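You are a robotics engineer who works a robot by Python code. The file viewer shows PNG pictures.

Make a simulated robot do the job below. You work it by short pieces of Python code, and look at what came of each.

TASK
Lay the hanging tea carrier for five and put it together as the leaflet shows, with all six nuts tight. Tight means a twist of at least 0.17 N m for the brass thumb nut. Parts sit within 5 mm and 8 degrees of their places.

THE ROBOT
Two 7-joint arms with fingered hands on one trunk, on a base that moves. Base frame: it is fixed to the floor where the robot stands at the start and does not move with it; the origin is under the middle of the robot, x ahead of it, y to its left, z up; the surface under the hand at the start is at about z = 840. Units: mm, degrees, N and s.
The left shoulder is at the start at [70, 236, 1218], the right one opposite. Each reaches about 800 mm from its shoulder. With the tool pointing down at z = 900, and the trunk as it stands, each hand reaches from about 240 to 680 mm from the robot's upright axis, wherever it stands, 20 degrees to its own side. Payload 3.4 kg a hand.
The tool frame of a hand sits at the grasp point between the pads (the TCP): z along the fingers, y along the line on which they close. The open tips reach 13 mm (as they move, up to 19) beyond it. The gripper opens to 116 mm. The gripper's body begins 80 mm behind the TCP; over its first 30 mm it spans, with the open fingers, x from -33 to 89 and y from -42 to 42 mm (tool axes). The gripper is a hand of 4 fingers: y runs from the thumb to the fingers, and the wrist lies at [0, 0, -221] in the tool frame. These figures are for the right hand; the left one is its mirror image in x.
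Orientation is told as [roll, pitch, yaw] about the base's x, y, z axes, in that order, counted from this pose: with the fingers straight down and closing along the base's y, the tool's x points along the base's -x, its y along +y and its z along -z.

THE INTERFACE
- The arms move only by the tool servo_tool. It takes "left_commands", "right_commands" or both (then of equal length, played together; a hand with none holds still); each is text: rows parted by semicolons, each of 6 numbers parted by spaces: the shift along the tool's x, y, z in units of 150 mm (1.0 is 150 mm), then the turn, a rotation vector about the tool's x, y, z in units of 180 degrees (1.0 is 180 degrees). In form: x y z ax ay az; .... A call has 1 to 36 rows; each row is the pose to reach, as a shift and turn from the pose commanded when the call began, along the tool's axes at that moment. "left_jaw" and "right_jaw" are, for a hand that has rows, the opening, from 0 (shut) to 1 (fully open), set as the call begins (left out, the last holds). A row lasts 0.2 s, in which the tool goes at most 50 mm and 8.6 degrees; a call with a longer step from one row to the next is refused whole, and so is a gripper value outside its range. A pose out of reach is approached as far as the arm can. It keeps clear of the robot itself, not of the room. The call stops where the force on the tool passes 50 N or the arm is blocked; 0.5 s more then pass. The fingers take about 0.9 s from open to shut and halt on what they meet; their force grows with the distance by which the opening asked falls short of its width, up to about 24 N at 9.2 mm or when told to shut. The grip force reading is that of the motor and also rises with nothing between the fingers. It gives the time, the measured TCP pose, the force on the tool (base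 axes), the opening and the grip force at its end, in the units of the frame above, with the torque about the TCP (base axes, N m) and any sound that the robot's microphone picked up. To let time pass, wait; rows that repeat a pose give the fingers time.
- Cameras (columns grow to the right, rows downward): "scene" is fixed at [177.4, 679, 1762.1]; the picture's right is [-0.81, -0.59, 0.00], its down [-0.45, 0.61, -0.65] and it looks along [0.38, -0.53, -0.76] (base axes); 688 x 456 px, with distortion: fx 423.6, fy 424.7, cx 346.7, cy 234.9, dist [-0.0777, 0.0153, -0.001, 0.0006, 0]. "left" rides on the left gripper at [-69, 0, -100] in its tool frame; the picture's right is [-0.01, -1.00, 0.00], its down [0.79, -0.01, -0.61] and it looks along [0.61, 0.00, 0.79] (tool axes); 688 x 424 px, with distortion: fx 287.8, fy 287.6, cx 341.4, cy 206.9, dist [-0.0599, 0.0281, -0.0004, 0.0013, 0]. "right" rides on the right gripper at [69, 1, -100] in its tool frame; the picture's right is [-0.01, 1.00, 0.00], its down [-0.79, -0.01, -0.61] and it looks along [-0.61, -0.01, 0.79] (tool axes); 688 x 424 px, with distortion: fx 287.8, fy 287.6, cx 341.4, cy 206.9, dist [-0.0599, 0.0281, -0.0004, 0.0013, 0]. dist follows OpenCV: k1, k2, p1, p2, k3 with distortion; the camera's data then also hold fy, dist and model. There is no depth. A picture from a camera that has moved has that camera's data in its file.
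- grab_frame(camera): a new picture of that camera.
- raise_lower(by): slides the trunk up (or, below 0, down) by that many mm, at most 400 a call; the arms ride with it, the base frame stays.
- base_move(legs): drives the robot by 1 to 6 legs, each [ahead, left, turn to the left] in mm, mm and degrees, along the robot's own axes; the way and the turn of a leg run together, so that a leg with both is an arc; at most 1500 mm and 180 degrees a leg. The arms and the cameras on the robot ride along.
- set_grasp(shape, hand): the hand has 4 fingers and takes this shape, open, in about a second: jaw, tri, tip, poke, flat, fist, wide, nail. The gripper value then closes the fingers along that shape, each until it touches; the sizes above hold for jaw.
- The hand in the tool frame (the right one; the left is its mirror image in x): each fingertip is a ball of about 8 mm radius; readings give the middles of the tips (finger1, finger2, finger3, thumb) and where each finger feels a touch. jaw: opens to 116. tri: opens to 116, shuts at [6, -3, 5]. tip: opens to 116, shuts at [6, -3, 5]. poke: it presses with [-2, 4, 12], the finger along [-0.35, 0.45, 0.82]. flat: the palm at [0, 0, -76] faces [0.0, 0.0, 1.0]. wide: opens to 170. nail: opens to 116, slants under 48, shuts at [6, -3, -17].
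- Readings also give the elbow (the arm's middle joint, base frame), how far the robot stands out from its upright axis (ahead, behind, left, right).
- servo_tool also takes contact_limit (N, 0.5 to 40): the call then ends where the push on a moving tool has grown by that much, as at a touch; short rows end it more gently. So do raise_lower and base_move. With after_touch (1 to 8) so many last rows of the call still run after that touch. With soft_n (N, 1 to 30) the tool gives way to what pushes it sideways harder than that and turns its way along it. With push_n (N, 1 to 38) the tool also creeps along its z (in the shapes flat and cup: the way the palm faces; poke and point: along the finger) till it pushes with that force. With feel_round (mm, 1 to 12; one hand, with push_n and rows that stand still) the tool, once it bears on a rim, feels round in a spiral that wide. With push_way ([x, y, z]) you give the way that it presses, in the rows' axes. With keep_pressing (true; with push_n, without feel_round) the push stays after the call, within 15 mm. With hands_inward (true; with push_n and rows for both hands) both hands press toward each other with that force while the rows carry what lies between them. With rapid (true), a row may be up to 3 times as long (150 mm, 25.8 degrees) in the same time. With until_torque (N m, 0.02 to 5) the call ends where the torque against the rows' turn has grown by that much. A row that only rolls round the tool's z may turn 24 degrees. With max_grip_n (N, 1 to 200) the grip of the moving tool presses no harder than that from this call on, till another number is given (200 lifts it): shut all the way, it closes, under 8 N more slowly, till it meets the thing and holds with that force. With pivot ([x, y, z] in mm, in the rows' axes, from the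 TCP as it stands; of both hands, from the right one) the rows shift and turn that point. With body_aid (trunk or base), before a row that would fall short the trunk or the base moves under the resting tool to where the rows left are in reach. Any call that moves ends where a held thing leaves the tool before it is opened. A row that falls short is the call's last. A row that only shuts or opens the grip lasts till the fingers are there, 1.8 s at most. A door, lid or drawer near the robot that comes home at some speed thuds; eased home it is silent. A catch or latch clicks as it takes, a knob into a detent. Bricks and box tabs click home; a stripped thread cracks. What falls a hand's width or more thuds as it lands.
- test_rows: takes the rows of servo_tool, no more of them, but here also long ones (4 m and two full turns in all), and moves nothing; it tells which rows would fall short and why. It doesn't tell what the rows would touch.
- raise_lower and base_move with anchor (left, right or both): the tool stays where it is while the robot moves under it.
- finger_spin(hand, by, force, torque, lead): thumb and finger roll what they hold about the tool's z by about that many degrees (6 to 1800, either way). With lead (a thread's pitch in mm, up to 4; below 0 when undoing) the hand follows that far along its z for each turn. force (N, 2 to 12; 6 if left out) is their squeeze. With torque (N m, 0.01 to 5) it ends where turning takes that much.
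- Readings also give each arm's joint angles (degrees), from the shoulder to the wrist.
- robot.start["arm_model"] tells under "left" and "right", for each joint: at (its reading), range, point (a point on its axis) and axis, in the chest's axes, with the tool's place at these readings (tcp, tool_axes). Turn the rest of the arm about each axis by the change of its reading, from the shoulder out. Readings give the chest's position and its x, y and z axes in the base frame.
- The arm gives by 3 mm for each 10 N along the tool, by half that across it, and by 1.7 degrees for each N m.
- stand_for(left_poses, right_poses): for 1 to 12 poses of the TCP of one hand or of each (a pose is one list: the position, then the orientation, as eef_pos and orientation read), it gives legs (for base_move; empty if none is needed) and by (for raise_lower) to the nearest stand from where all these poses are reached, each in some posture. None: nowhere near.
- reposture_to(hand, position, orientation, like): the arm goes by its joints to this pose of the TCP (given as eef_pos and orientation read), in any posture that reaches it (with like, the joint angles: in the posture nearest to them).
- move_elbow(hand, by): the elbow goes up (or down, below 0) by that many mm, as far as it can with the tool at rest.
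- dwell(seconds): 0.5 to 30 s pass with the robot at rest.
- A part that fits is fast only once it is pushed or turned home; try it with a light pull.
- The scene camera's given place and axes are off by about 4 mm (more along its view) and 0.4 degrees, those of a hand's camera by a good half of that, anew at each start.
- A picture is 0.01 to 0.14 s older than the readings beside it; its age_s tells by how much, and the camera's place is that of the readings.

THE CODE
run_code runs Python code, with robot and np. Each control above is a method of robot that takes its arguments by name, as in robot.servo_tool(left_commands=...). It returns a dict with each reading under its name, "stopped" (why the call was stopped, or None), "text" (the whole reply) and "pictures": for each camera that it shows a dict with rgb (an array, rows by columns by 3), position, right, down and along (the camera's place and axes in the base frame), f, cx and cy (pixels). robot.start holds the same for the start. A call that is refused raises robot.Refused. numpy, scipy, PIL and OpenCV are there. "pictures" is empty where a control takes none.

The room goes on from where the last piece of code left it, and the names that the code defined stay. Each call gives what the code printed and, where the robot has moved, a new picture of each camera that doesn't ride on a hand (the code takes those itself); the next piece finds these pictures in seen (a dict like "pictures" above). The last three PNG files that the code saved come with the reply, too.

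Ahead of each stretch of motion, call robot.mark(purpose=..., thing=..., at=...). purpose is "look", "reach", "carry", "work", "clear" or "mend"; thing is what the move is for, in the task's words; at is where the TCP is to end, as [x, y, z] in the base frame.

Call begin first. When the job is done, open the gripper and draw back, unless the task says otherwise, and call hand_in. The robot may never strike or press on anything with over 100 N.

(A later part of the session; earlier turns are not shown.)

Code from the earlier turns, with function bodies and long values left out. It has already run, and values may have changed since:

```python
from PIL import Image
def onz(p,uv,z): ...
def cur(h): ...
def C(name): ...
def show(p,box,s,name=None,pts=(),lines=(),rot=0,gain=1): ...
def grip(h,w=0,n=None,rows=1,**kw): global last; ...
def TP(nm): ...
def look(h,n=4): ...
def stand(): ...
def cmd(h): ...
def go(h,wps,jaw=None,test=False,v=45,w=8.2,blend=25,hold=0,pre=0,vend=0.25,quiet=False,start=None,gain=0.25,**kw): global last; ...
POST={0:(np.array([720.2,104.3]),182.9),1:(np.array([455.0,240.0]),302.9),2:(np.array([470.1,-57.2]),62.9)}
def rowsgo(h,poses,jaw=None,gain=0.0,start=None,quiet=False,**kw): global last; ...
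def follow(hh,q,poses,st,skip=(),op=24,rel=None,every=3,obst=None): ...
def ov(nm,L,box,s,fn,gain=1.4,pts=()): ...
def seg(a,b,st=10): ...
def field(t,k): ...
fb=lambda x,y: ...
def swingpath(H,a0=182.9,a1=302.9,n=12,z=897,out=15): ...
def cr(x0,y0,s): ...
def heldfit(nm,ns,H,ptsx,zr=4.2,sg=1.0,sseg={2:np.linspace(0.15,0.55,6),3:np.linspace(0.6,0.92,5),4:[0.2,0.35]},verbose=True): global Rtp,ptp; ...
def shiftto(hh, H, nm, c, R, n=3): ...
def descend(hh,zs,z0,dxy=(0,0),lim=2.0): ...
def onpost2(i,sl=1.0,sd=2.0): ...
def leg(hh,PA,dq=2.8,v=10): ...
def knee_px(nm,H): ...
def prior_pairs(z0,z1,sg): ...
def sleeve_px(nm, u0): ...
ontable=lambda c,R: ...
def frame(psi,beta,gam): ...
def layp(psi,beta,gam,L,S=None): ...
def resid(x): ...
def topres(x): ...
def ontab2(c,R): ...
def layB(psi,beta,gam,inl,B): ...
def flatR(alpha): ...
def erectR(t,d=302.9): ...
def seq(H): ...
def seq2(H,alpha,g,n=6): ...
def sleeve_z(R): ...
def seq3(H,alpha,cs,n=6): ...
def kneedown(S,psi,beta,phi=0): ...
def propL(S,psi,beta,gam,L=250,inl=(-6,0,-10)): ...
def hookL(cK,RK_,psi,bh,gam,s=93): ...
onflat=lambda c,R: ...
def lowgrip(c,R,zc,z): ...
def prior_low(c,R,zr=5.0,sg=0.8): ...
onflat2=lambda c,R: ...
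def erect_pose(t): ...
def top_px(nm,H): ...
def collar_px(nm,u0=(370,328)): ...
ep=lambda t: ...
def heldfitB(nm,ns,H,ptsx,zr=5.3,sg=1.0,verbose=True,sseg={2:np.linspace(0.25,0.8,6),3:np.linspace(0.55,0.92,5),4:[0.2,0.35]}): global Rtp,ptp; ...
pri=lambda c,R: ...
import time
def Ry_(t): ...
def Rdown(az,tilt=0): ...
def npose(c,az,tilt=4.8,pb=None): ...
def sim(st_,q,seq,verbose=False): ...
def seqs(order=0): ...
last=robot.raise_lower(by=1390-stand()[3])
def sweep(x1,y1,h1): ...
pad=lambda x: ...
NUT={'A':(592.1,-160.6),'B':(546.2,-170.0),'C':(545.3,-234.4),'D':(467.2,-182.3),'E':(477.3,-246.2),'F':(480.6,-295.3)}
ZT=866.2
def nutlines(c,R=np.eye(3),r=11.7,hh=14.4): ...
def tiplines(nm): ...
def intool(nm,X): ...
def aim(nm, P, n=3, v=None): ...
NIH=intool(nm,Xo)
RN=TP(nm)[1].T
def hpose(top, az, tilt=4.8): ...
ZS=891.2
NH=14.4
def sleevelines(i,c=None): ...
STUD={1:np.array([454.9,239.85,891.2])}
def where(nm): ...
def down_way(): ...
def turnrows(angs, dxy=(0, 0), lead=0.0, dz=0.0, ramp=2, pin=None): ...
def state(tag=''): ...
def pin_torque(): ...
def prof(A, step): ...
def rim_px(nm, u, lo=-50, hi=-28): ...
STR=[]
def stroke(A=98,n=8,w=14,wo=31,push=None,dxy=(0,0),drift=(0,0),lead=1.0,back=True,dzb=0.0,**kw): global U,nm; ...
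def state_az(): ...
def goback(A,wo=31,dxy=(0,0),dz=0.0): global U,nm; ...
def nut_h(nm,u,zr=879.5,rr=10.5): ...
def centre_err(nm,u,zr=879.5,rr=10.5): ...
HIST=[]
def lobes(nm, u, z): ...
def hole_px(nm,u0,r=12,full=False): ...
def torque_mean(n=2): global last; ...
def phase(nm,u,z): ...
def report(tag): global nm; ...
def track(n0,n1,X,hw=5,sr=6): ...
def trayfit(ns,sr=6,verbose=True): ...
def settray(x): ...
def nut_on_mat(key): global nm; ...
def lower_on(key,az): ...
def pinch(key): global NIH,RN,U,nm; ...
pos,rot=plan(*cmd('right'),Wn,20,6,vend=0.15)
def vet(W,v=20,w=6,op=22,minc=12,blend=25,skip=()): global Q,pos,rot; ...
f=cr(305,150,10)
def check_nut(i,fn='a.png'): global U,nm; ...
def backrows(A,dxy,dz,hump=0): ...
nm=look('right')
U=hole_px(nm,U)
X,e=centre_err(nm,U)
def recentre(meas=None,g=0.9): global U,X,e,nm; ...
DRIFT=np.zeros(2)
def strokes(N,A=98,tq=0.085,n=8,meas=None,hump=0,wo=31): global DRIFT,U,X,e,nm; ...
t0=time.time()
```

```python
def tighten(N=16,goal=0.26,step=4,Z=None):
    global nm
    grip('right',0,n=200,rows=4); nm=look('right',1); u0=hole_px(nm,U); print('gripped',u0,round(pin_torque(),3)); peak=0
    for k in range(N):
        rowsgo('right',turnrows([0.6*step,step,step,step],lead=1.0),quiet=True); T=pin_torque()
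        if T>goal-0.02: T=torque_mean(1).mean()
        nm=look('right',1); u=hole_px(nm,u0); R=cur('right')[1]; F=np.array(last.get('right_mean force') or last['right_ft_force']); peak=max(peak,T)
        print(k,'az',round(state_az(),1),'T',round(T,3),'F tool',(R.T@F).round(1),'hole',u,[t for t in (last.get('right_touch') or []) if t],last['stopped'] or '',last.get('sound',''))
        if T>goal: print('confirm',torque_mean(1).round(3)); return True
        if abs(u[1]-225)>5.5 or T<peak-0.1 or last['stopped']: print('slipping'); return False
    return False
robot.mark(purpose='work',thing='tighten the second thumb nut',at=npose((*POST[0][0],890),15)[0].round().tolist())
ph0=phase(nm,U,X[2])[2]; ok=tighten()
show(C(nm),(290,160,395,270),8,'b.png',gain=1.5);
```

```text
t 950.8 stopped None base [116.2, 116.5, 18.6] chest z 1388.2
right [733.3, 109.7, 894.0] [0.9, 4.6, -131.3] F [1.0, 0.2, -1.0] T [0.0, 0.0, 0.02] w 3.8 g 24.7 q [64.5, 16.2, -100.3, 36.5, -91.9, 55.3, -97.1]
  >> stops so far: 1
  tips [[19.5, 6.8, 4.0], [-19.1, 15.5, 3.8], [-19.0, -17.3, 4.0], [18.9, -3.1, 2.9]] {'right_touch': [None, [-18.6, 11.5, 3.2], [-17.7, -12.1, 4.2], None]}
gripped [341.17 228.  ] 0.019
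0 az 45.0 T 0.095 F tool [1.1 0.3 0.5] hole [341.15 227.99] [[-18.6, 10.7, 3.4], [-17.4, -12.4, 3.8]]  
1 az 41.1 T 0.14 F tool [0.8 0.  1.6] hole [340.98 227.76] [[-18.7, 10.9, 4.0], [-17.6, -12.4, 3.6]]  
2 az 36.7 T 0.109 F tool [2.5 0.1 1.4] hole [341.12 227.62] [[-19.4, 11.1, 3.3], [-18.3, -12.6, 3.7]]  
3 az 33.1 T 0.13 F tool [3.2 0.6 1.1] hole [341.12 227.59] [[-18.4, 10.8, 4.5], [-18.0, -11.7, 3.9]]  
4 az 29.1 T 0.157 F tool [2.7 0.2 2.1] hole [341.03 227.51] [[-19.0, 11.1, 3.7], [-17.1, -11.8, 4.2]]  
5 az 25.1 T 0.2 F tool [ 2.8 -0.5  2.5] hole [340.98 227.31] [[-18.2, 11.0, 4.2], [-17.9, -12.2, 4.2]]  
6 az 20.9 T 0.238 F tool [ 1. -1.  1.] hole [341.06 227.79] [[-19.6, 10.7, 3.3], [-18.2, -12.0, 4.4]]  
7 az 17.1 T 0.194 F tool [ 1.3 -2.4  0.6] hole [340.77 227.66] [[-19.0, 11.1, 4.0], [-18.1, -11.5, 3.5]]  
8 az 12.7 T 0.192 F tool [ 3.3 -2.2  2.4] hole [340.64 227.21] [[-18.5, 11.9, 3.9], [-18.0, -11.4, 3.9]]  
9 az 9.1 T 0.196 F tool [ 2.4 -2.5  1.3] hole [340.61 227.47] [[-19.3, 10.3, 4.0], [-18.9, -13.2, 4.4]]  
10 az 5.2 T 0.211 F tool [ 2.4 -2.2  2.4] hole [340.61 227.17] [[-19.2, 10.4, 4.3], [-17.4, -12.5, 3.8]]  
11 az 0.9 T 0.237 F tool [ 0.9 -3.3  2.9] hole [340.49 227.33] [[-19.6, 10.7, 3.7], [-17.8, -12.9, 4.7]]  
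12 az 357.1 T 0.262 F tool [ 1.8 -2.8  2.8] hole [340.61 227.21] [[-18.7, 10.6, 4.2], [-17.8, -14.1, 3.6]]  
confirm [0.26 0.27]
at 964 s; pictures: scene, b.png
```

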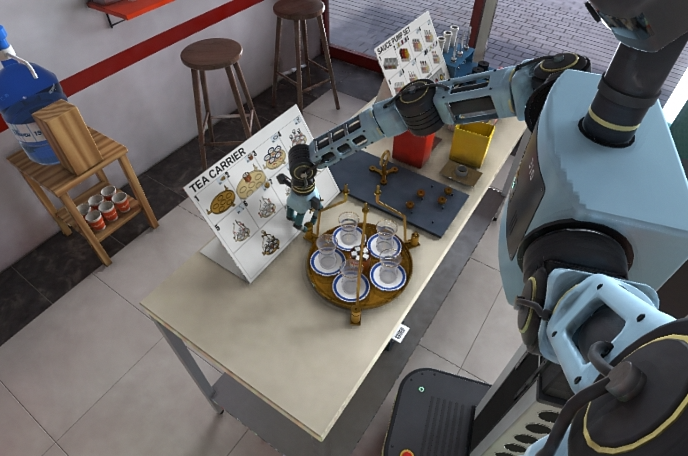

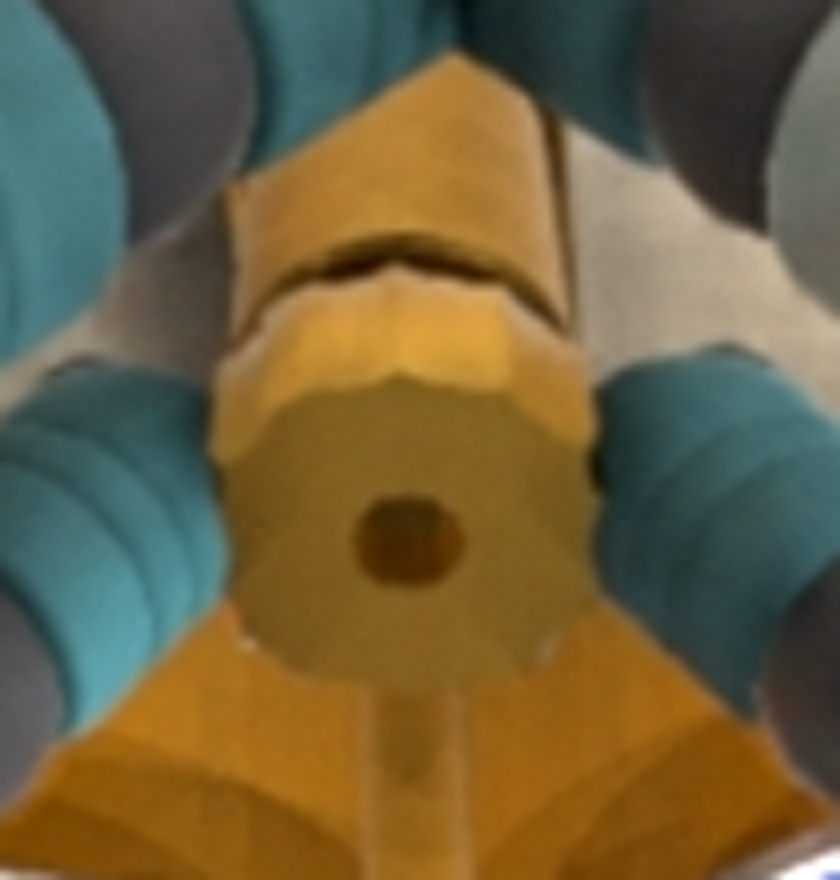

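```python
robot.mark(purpose='clear',thing='second thumb nut',at=npose((725,70,975),0)[0].round().tolist())
grip('right',30.5,rows=1)
nm=look('right'); U=hole_px(nm,(341,226)); X,e=centre_err(nm,U); print(U,X,e,ph0,phase(nm,U,X[2])[2])
ns=look('scene'); TX=trayfit(ns); settray(TX)
azB=285
Wn=[npose((*X[:2],930),-3),npose((728,75,968),-8),npose((715,0,975),-25),npose((650,-90,955),-45),npose((570,-155,925),-68),npose((*NUT['B'],ZT+32),-75),npose((*NUT['B'],ZT+14),-75)]
print(vet(Wn,v=30,w=7,op=31)); Q_,_=follow('right',np.array(last['right_joint angles']),list(zip(pos,rot)),stand(),(),31,every=2)
```

```text
t 966.4 stopped None base [116.1, 116.5, 18.6] chest z 1390.1
right [737.9, 95.9, 893.9] [1.1, 4.9, 177.3] F [0.5, 0.9, -0.9] T [0.02, -0.01, -0.03] w 30.6 g 0.1 q [64.8, 15.4, -101.6, 35.4, -94.8, 56.9, -43.9]
  >> stops so far: 1
  tips [[18.8, 22.9, 3.6], [-19.2, 24.4, 5.2], [-19.0, -23.8, 5.3], [19.5, -22.8, 4.8]] {}
[341.04 226.68] [719.93  95.82 894.41] [0.27 0.08 1.75] (12, np.float64(0.3), np.float64(13.4)) (12, np.float64(0.22), np.float64(28.8))
15 features; shift [ 0.47 -3.34] turn -1.14 rms 0.19
{0: (array([720.8,  97.5]), np.float64(181.8)), 1: (array([458.4, 238.5]), np.float64(301.8)), 2: (array([467.5, -59. ]), np.float64(61.8))}
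18 rows; nearest [((11, 'leaf1', 'dist'), 0), ((20, 'leaf1', 'dist'), 1), ((31, 'leaf1', 'dist'), 2)] q end [  62.   77. -114.  101. -117.   45.   42.] margin 33.0 every row is in reach
False
0 [738.  94. 905.] [  66.   17. -102.   39.  -95.   58.  -42.] e 0 sw 10 (11, 'leaf1', 'dist') 
2 [742.  85. 952.] [  72.   26. -102.   53.  -96.   62.  -35.] e 0 sw 10 (31, 'leaf1', 'dist') 
4 [740.  37. 977.] [  75.   36. -102.   65.  -97.   64.  -24.] e 0 sw 11 (43, 'leaf1', 'dist') 
6 [724. -18. 979.] [  76.   47. -104.   74.  -99.   63.  -12.] e 0 sw 13 (57, 'leaf1', 'dist') 
8 [691. -64. 969.] [  75.   57. -105.   85. -102.   61.   -1.] e 0 sw 15 (74, 'g2', 'dist') 
10 [ 655. -109.  958.] [  73.   66. -107.   93. -105.   59.    9.] e 0 sw 17 (78, 'hub', 'dist') 
12 [ 612. -144.  943.] [  70.   74. -109.  100. -110.   56.   22.] e 0 sw 20 (71, 'hub', 'dist') 
14 [ 569. -177.  923.] [  66.   80. -111.  105. -114.   51.   35.] e 0 sw 25 (63, 'hub', 'prox') 
16 [ 551. -188.  891.] [  62.   78. -114.  102. -117.   46.   42.] e 0 sw 31 (62, 'hub', 'prox') 
17 [ 551. -188.  886.] [  62.   77. -114.  101. -117.   45.   42.] e 0 sw 31 (62, 'hub', 'prox')
at 966 s; pictures: scene
```

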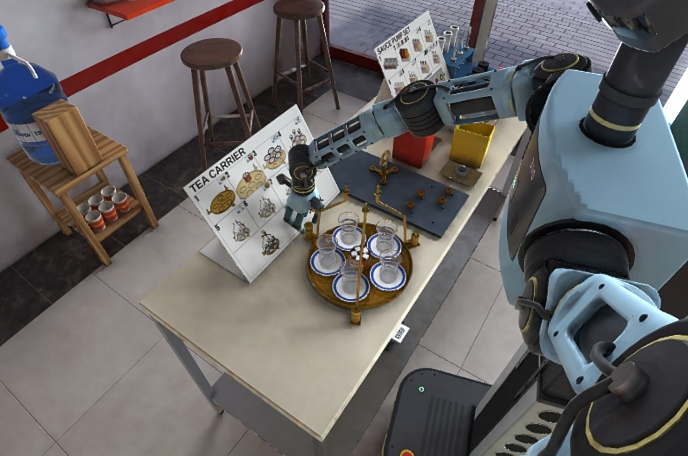

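```python
robot.mark(purpose='reach',thing='third thumb nut',at=npose((*NUT['B'],ZT-5),-32)[0].round().tolist())
Wn=[npose((*X[:2],930),-3),npose((728,75,968),-8),npose((715,0,975),-15),npose((650,-90,955),-22),npose((570,-155,925),-30),npose((*NUT['B'],ZT+32),-32),npose((*NUT['B'],ZT+14),-32)]
assert vet(Wn,v=30,w=7,op=31,minc=9); rowsgo('right',list(zip(pos,rot)),jaw=34)
Xo,u=lower_on('B',-32)
```

```text
18 rows; nearest [((11, 'leaf1', 'dist'), 0), ((20, 'leaf1', 'dist'), 1), ((30, 'leaf1', 'dist'), 2)] q end [  63.   77. -115.  101. -119.   42.    1.] margin 32.0 every row is in reach
t 970.6 stopped None base [116.2, 116.5, 18.6] chest z 1389.0
right [562.3, -179.1, 885.6] [0.0, 5.1, 148.1] F [-0.1, -1.2, -0.3] T [-0.01, -0.03, -0.01] w 33.3 g 0.1 q [59.4, 77.4, -110.6, 100.8, -119.6, 42.6, 0.3]
  >> stops so far: 1
  err [ 0.37  0.73 -0.77]
R228 [341.62 207.09] [ 545.5  -169.23  866.2 ] pinch in tool [-22.28  -0.25  22.51]
None
R229 [342.96 224.97] [ 545.38 -169.64  866.2 ] pinch in tool [-18.17   0.31   3.74]
at 973 s; pictures: scene, a.png
```

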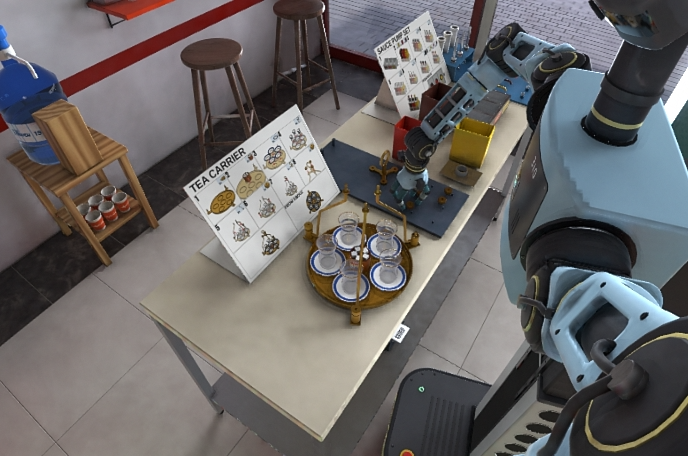

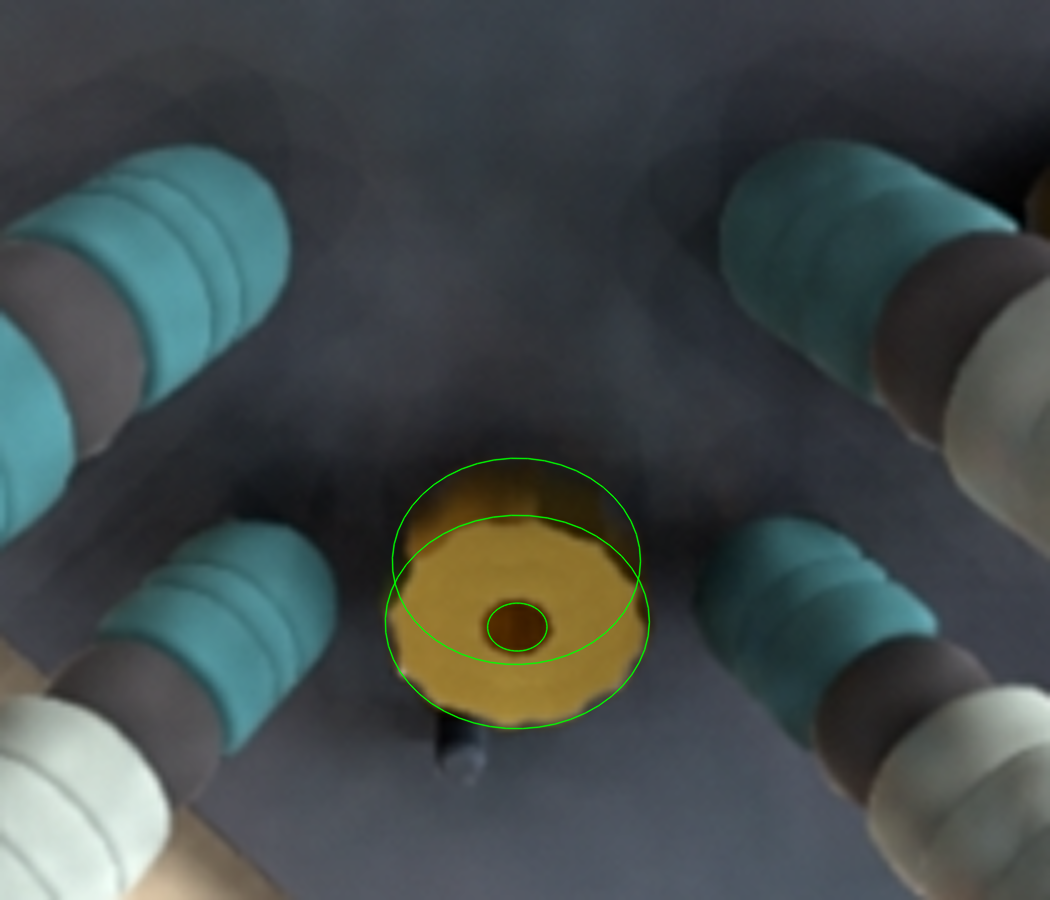

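```python
pinch('B')
robot.mark(purpose='carry',thing='third thumb nut onto the right post stud',at=npose((*POST[2][0],894),289)[0].round().tolist())
az0=POST[2][1]+180+47-360
Wn=[hpose((*NUT['B'],900),-34),hpose((500,-125,935),-55),hpose((464,-72,942),-68),hpose((*POST[2][0],ZS+NH+30),az0),hpose((*POST[2][0],ZS+NH+19),az0)]
def two(lines,box=(305,150,375,250),s=10):
    a=ov(nm,lines,box,s,None,1.6); b=show(C(nm),box,s,gain=1.8); Image.fromarray(np.hstack([a,b])).save('a.png')
if vet(Wn,v=18):
    rowsgo('right',list(zip(pos,rot))); print(last['right_touch'])
    nm=look('right'); U=hole_px(nm,U); print(nm,U); p_,R_=TP(nm); two(nutlines(p_+R_@NIH,R_@RN,r=12,hh=10)+sleevelines(2))
```

```text
t 974.6 stopped None base [116.2, 116.5, 18.6] chest z 1391.1
right [560.8, -177.9, 866.6] [0.0, 4.8, 148.1] F [1.1, -0.1, -0.4] T [0.0, -0.02, 0.02] w 17.4 g 8.1 q [59.0, 73.9, -113.3, 96.7, -119.1, 39.3, 1.1]
  >> stops so far: 1
  tips [[18.8, 7.1, -0.1], [-18.8, 18.2, 4.5], [-19.2, -15.8, 3.6], [19.3, -9.3, 1.5]] {'right_touch': [None, [-17.7, 12.7, 3.7], [-19.3, -10.7, 4.0], None]}
[344.33 225.77] top in tool [-17.95   0.93  -1.61]
13 rows; nearest [((16, 'P2', 'prox'), 12), ((17, 'P2', 'prox'), 11), ((21, 'P2', 'prox'), 10)] q end [  59.   73. -110.  123. -133.   61.   66.] margin 18.0 every row is in reach
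t 977.7 stopped None base [116.2, 116.5, 18.6] chest z 1389.6
right [472.1, -75.1, 923.0] [-0.3, 5.0, 108.7] F [0.5, -0.6, -0.2] T [-0.02, 0.02, -0.03] w 17.4 g 8.1 q [60.8, 72.6, -112.2, 124.0, -133.5, 61.1, 67.1]
  >> stops so far: 1
  err [-2.1   0.61 -1.5 ]
[None, [-18.4, 12.5, 3.6], [-19.3, -11.1, 4.1], None]
R231 [344.33 225.76]
at 978 s; pictures: scene, a.png
```

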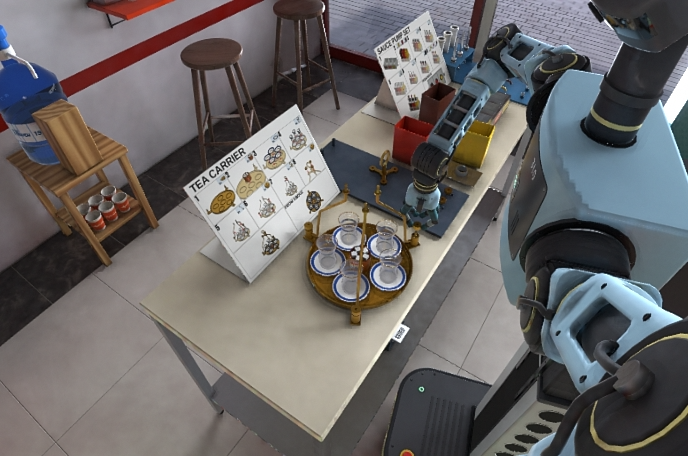

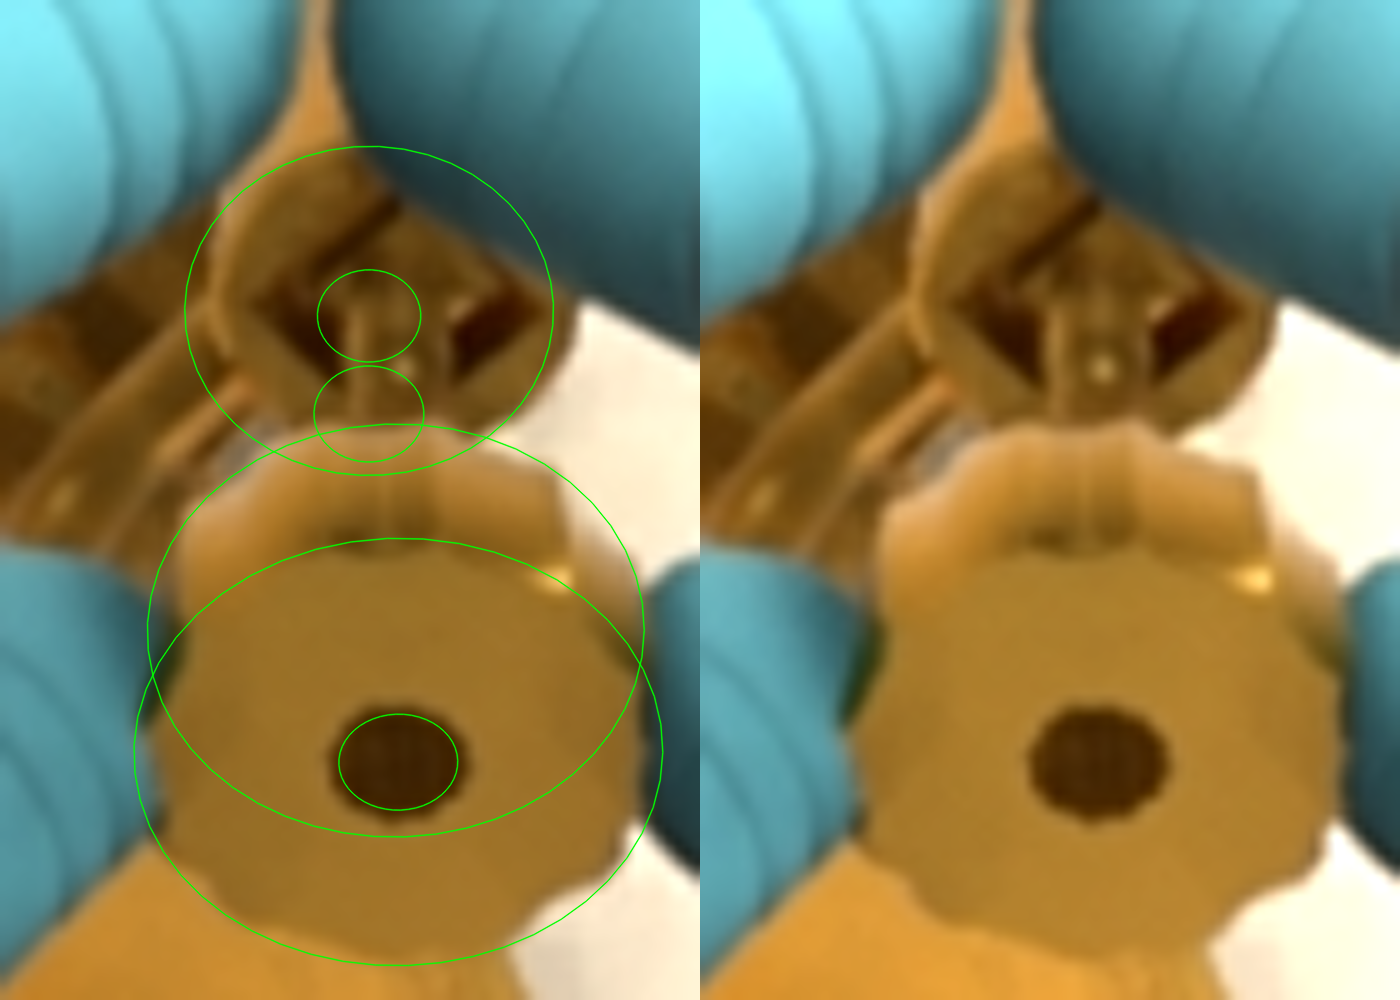

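```python
STUD[2]=onz(C(nm),f(396,410),ZS); b,ax=where(nm); print(STUD[2],'offset',b-STUD[2])
go('right',[aim(nm,hpose(STUD[2]+[0,0,NH+2.5],az0))],v=5,gain=0,contact_limit=2.5,quiet=True)
off=check_nut(2)
```

```text
[466.17 -59.65 891.2 ] offset [-0.01  0.72 17.18]
R232 [344.33 225.78] offset [ 1.02 -0.01  2.2 ] F [0.1, -0.8, -1.1] None None
at 979 s; pictures: scene, a.png
```

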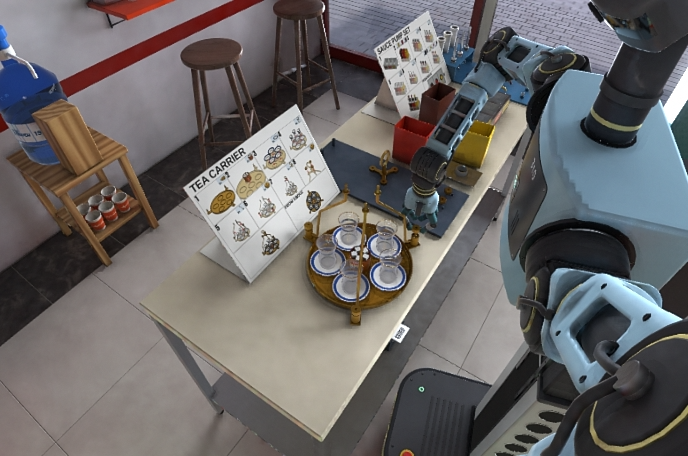

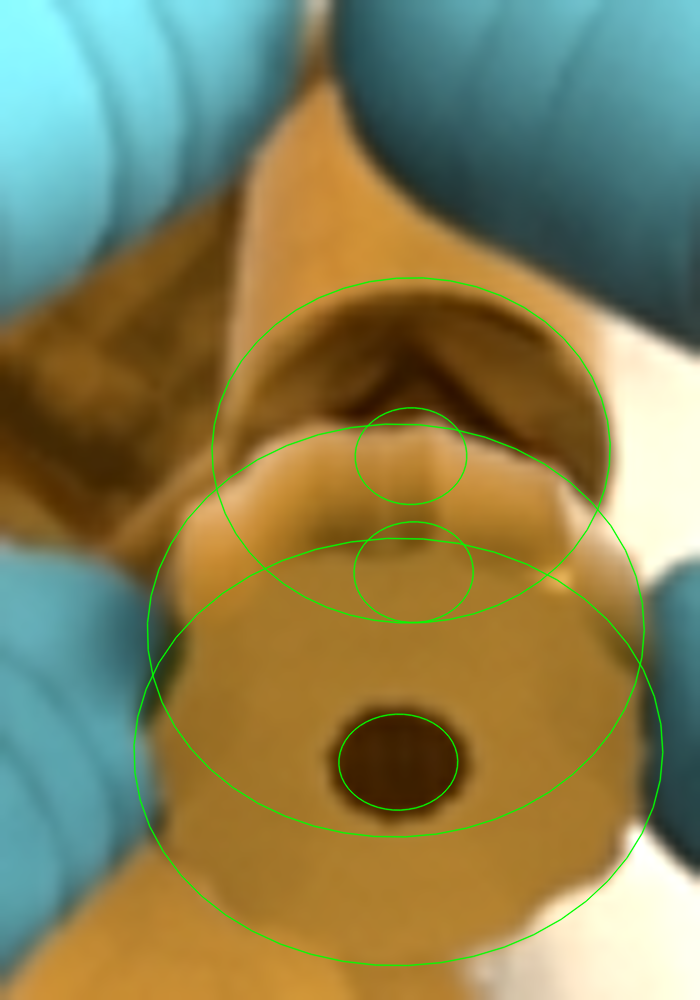

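```python
pc,Rc=cmd('right'); d=Rc@[-0.3,1.1,0]; d[2]=0
rowsgo('right',[(pc+d+[0,0,-z],Rc) for z in (0.5,1.5,2.5,3.5,4.5,5.5,6.5,7.5)],contact_limit=2.5,quiet=True); state('down')
off=check_nut(2)
```

```text
down t 981.1 pin [467.5 -59.1 898.8] az 288.8 F [0.3, 1.4, -0.3] mean None T [0.04, -0.01, -0.01] g 8.4 w 17.4 [[-18.4, 11.6, 4.2], [-19.4, -10.8, 4.0]] | stopped in row 7 (right hand): the force on the tool changed by as much as was asked; the commanded pose now lies on the row's line, as far along as the tool got 
R233 [344.24 225.36] offset [-0.47 -0.73 -1.01] F [0.3, 1.4, -0.3] None stopped in row 7 (right hand): the force on the tool changed by as much as was asked; the commanded pose now lies on the row's line, as far along as the tool got
at 981 s; pictures: scene, a.png
```

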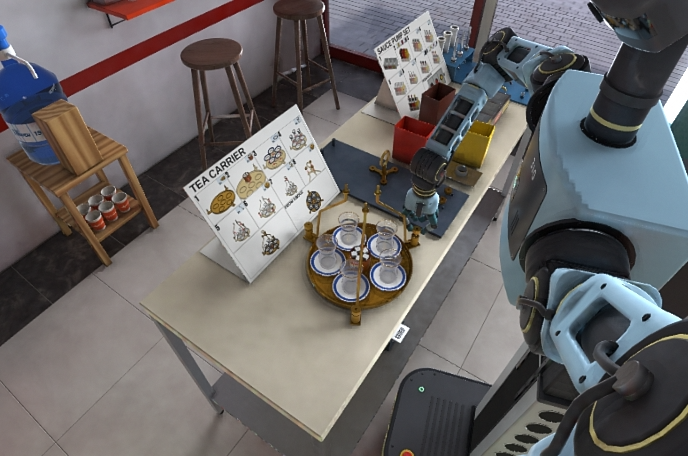

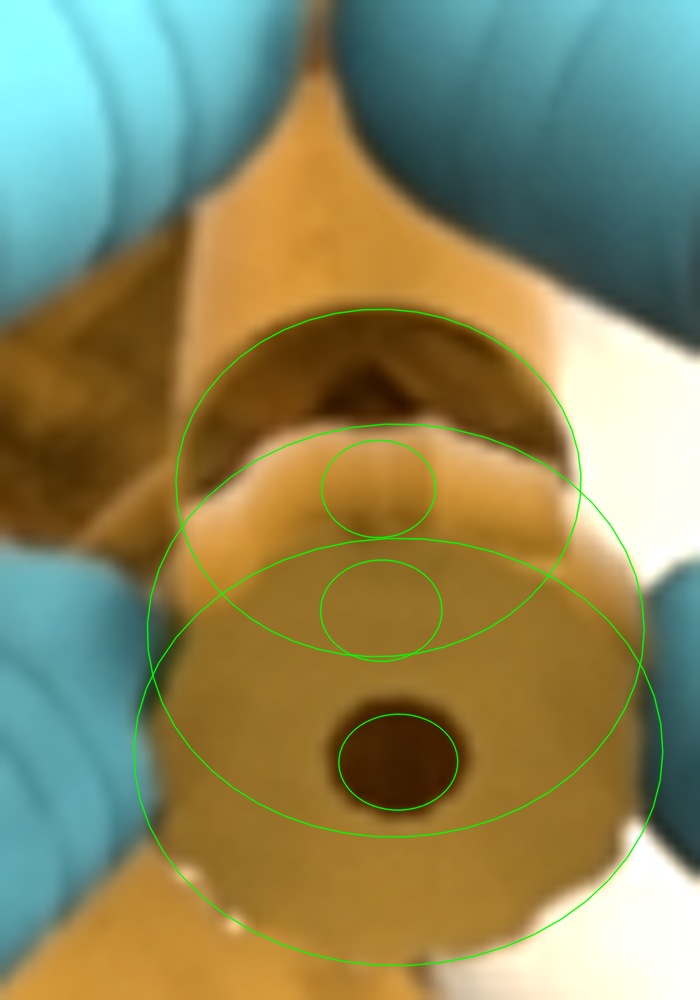

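```python
robot.mark(purpose='work',thing='third thumb nut on the right post stud',at=npose((*POST[2][0],890),242)[0].round().tolist())
pc,Rc=cmd('right'); d=Rc@[-0.7,-1.2,0]; d[2]=0
rowsgo('right',[(pc+d,Rc)]*8,push_n=2.5,push_way=down_way(),quiet=True); state('pushed')
off=check_nut(2); print(nut_h(nm,U))
```

```text
pushed t 983.1 pin [467.2 -57.1 892.8] az 288.8 F [0.0, 0.3, -1.1] mean [-0.12, 0.3, -0.49] T [0.0, 0.0, 0.02] g 8.1 w 17.4 [[-18.1, 13.1, 3.9], [-18.8, -11.0, 3.4]] |  
R234 [344.3  226.15] offset [-0.07  0.61 -6.87] F [0.0, 0.3, -1.1] [-0.12, 0.3, -0.49] None
[466.32 -59.32 899.43]
at 983 s; pictures: scene, a.png
```

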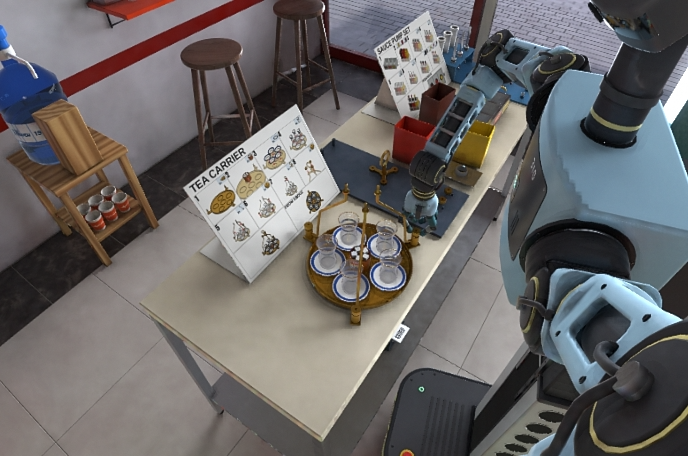

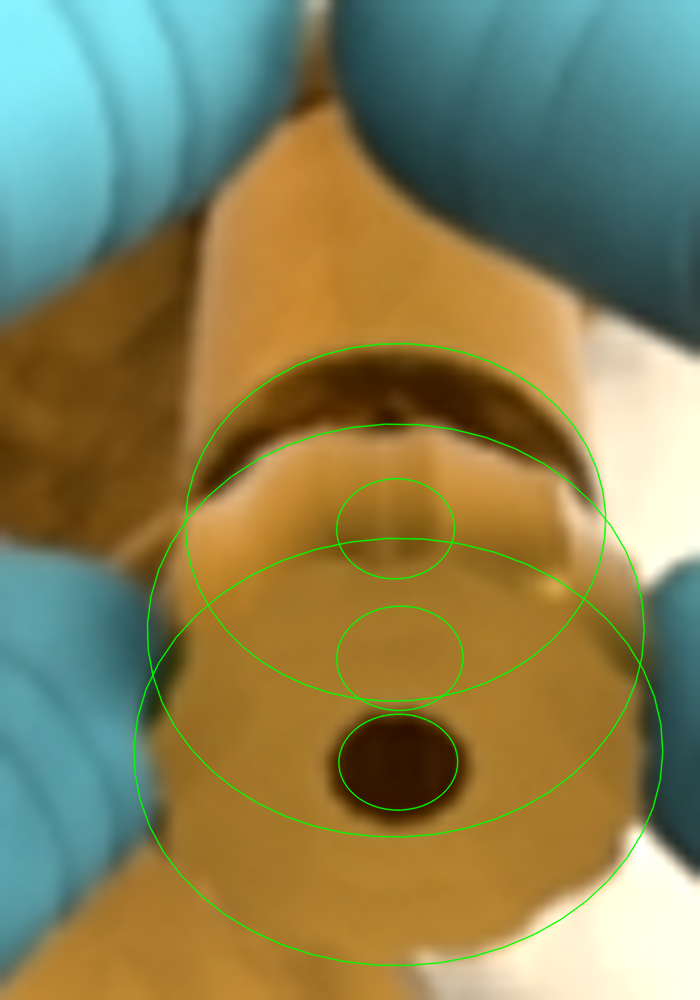

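```python
PIN=np.array([-18.5,0.7,3.6])
rowsgo('right',turnrows([0,0]+prof(47,8.3)+[47]*2),push_n=2.5,push_way=down_way(),quiet=True); state('half'); F=np.array(last['right_mean force'])
d1=np.clip(0.4*F[:2],-1.2,1.2)
rowsgo('right',turnrows(prof(48,8.3)+[48]*2,dxy=d1),push_n=2.5,push_way=down_way(),quiet=True); state('end'); print(last['right_joint angles']); F=np.array(last['right_mean force'])
DRIFT=np.clip(d1+0.3*F[:2],-2,2)
rowsgo('right',backrows(95,-d1,1.3),jaw=31,rapid=True,quiet=True); state('back')
nm=look('right'); U=hole_px(nm,U); PIN=np.array([-18.7,-0.3,4.4]); X,e=centre_err(nm,U); print(U,X,e)
strokes(5,A=95)
Image.fromarray(np.hstack([show(C(k),(295,150,385,255),4,gain=1.6) for k in STR[-4:]])).save('a.png')
```

```text
half t 985.5 pin [466.4 -58.  893.4] az 241.6 F [1.1, -0.3, 3.2] mean [-0.03, 0.45, 1.96] T [0.07, 0.02, 0.03] g 8.1 w 17.4 [[-18.5, 11.8, 4.6], [-17.6, -11.6, 3.8]] |  
end t 987.5 pin [466.8 -58.8 892. ] az 193.6 F [0.4, -0.8, 2.3] mean [0.76, -1.03, 2.34] T [0.02, -0.02, -0.02] g 7.8 w 17.4 [[-18.7, 11.9, 4.9], [-17.5, -10.6, 3.7]] |  
[43.5, 70.8, -96.7, 119.1, -129.1, 58.6, 155.3]
back t 990.1 pin [468.1 -58.5 893.4] az 288.9 F [0.4, 0.5, -0.5] mean None T [0.02, -0.02, -0.01] g 0.1 w 31.3 [] |  
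[344.88 227.69] [467.15 -59.43 899.31] [-1.39 -0.52  2.12]
  recentred [342.61 224.43] [465.91 -59.51 899.02] [-0.1 -1.   0.9]
t 997.9 F [-2.  -0.6 -2.1] T 0.013 end hole [341.3 223.5] | nut [465.97 -59.53 898.71] ph 6.3 err [0.8 0.2 0.2] az 288.9 drift [-0.1 -0.2]  
t 1009.1 F [-0.8  0.1 -2.2] T 0.026 end hole [342. 225.] | nut [466.61 -58.81 898.24] ph 4.6 err [ 0.1  0.6 -0.9] az 289.0 drift [-0.2 -0.2]  
t 1020.4 F [-1.8 -0.5 -1.1] T 0.041 end hole [342.2 224.7] | nut [465.92 -59.25 898.15] ph 3.5 err [-0.3 -1.1  0. ] az 288.8 drift [-0.5 -0.3]  
t 1028.0 F [ 2.1  0.2 -1.7] T 0.016 end hole [342. 225.] | nut [465.69 -59.32 898.06] ph 3.0 err [ 0.1 -0.   0.5] az 288.8 drift [-0.1 -0.3]  
t 1035.3 F [ 0.4  1.1 -2.2] T 0.021 end hole [342.6 224.4] | nut [466.43 -59.07 897.81] ph 14.2 err [-0.4  0.1 -1.4] az 288.9 drift [-0.1 -0.1]
at 1035 s; pictures: scene, a.png
```

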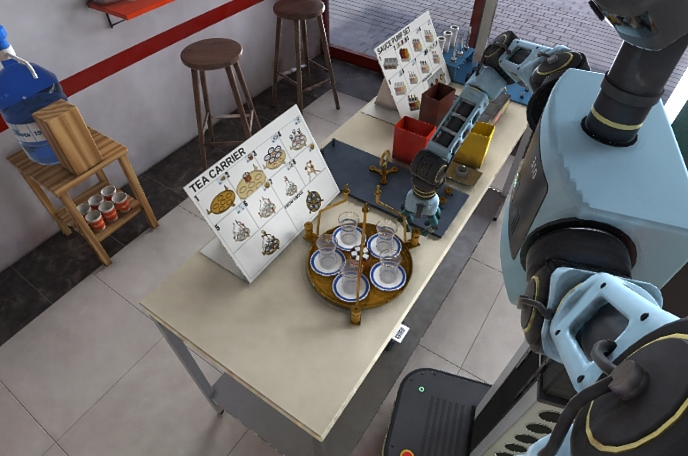

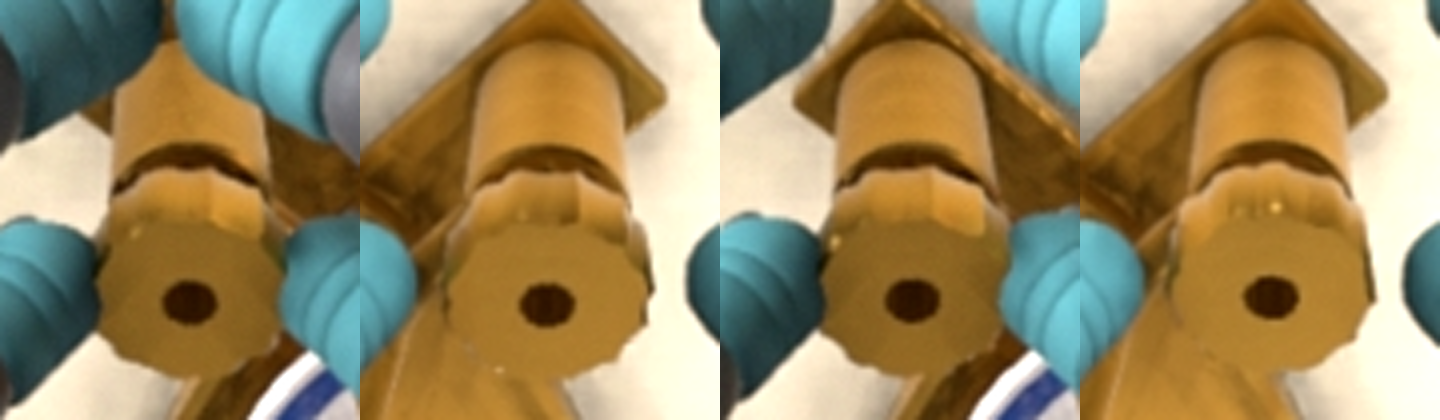

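```python
strokes(13,A=95); print(last['right_joint angles'])
Image.fromarray(np.hstack([show(C(k),(295,150,385,255),4,gain=1.6) for k in STR[-4:]])).save('a.png')
```

```text
t 1042.3 F [ 1.  -0.6  0.1] T 0.026 end hole [342.4 225.3] | nut [465.92 -60.19 897.53] ph 12.6 err [0.7 0.  1.4] az 288.7 drift [ 0.1 -0.2]  
t 1049.3 F [ 0.3 -1.  -0.4] T 0.049 end hole [341.8 226.1] | nut [466.97 -60.55 897.3 ] ph 11.0 err [0.2 0.6 0.8] az 288.8 drift [ 0.1 -0.3]  
t 1056.8 F [-3.  -1.1 -1.9] T 0.048 end hole [342.6 225.5] | nut [466.32 -58.57 897.36] ph 7.1 err [ 0.1  0.3 -0.3] az 288.9 drift [-0.4 -0.5]  
t 1064.5 F [ 0.3  1.1 -0.3] T 0.042 end hole [342.6 225.5] | nut [466.66 -59.86 896.68] ph 7.5 err [0.7 0.2 0.1] az 288.8 drift [-0.3 -0.3]  
t 1071.8 F [-0.8 -0.3  1.1] T 0.052 end hole [342.2 224.6] | nut [465.83 -59.13 896.56] ph 7.0 err [0.6 0.9 0.7] az 288.9 drift [-0.4 -0.4]  
t 1079.0 F [-1.1  1.1  0.5] T 0.046 end hole [342.9 223.6] | nut [465.59 -59.49 896.36] ph 8.4 err [-1.1  0.2 -0.4] az 288.7 drift [-0.6 -0.2]  
t 1086.0 F [-1.8 -1.  -2. ] T 0.0 end hole [342.3 222.7] | nut [465.9  -59.58 896.09] ph 6.8 err [-1.1 -0.   0.1] az 288.7 drift [-0.8 -0.4]  
t 1093.9 F [-1.   0.7 -2.3] T 0.034 end hole [344.1 226.1] | nut [466.66 -60.01 895.73] ph 5.6 err [-0.   0.6  0.4] az 288.7 drift [-1.  -0.3]  
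t 1101.3 F [ 1.4  0.6 -1. ] T 0.054 end hole [341.1 227.1] | nut [466.7  -59.68 895.93] ph 3.9 err [ 1.1 -0.  -0.6] az 288.6 drift [-0.8 -0.2]  
t 1108.0 F [ 1.7 -0.3  0.8] T 0.043 end hole [341.9 223.1] | nut [466.22 -60.47 895.96] ph 10.6 err [-0.4 -1.2  2.2] az 288.9 drift [-0.5 -0.2]  
  recentred [342.31 224.75] [467.38 -59.71 895.99] [-0.6  0.7 -1.3]
   torques [0.12 0.09 0.09]
t 1117.3 F [-3.3 -1.6 -1.9] T 0.101 end hole [342.2 230.8] | nut [470.74 -60.42 895.91] ph 10.1 err [ 4.5 -1.  -0.5] az 288.9 drift [-1.  -0.5]  
halt
[50.7, 70.7, -104.9, 119.0, -135.8, 58.2, 65.5]
at 1117 s; pictures: scene, a.png
```

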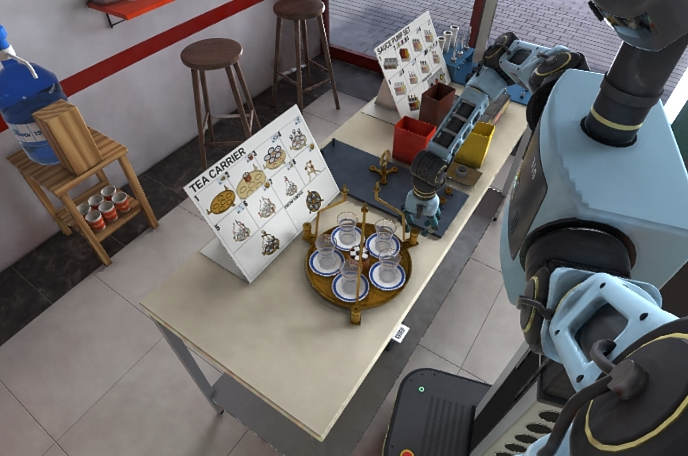

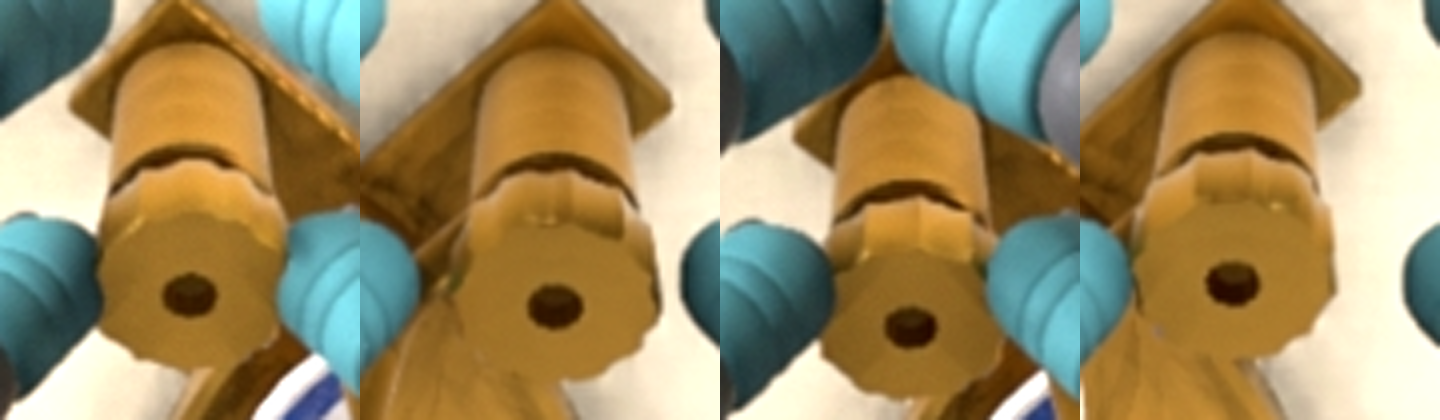

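```python
recentre()
if np.linalg.norm(e)>1.6: recentre()
robot.mark(purpose='work',thing='tighten the third thumb nut',at=npose((*X[:2],890),255)[0].round().tolist())
ph0=phase(nm,U,X[2])[2]; ok=tighten(N=18,step=4.5)
show(C(nm),(290,160,395,270),8,'b.png',gain=1.5);
```

```text
recentred [339.77 222.6 ] [471.31 -60.02 895.85] [ 1.1 -0.6 -0.6]
t 1123.7 stopped None base [116.2, 116.5, 18.6] chest z 1389.5
right [475.4, -76.4, 896.8] [-0.3, 4.1, 108.6] F [-0.2, 0.6, -2.0] T [-0.02, -0.01, -0.05] w 5.8 g 24.4 q [50.8, 70.5, -104.7, 118.2, -135.2, 58.0, 65.0]
  >> stops so far: 1
  tips [[19.2, 6.1, 4.2], [-18.0, 16.1, 3.8], [-19.4, -17.6, 4.6], [18.4, -3.0, 2.6]] {'right_touch': [None, [-16.9, 11.2, 4.5], [-20.4, -13.0, 3.8], None]}
gripped [340.36 224.4 ] -0.046
0 az 284.6 T 0.06 F tool [-1.4 -1.1  2.5] hole [339.68 225.15] [[-18.1, 10.9, 4.7], [-19.2, -12.9, 3.9]]  
1 az 279.9 T 0.107 F tool [-1.3  0.2  2.2] hole [339.97 225.81] [[-17.9, 11.4, 3.8], [-19.1, -12.4, 3.7]]  
2 az 275.6 T 0.146 F tool [-1.7  0.2  2.3] hole [340.61 227.07] [[-17.8, 10.8, 4.3], [-18.9, -12.3, 4.0]]  
3 az 271.2 T 0.128 F tool [-0.4  2.8  1.6] hole [341.29 227.12] [[-17.8, 10.4, 4.5], [-19.7, -11.3, 3.8]]  
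4 az 266.8 T 0.17 F tool [-0.1  1.1  2.2] hole [341.16 227.15] [[-18.9, 10.4, 3.8], [-19.1, -11.9, 4.0]]  
5 az 262.3 T 0.198 F tool [ 0.7  0.1 -0.4] hole [341.01 227.28] [[-19.2, 10.7, 4.3], [-18.8, -11.8, 4.0]]  
6 az 257.8 T 0.2 F tool [-0.9 -1.1  1.4] hole [341.02 227.25] [[-19.0, 10.2, 4.1], [-18.1, -11.9, 3.9]]  
7 az 253.5 T 0.227 F tool [ 0.1 -0.4  1. ] hole [341.12 227.  ] [[-19.3, 11.0, 4.2], [-18.3, -12.0, 4.5]]  
8 az 248.9 T 0.223 F tool [-0.2 -1.3 -0.9] hole [341.13 227.17] [[-18.5, 11.2, 4.0], [-17.3, -12.2, 4.8]]  
9 az 244.3 T 0.235 F tool [ 0.4 -1.9 -1.5] hole [340.95 227.01] [[-19.3, 10.5, 4.1], [-17.5, -12.9, 3.8]]  
10 az 239.8 T 0.253 F tool [ 0.9 -2.3  0.7] hole [341.06 226.12] [[-18.9, 11.2, 4.2], [-17.9, -11.7, 4.1]]  
11 az 235.3 T 0.25 F tool [-0.4  0.8  2.7] hole [341.43 225.54] [[-19.5, 11.2, 3.3], [-17.8, -12.2, 4.4]]  
12 az 230.9 T 0.272 F tool [ 0.4  0.3 -0.8] hole [341.26 225.79] [[-18.3, 11.0, 4.4], [-18.5, -12.0, 4.1]]  
confirm [0.28 0.26]
at 1138 s; pictures: scene, b.png
```

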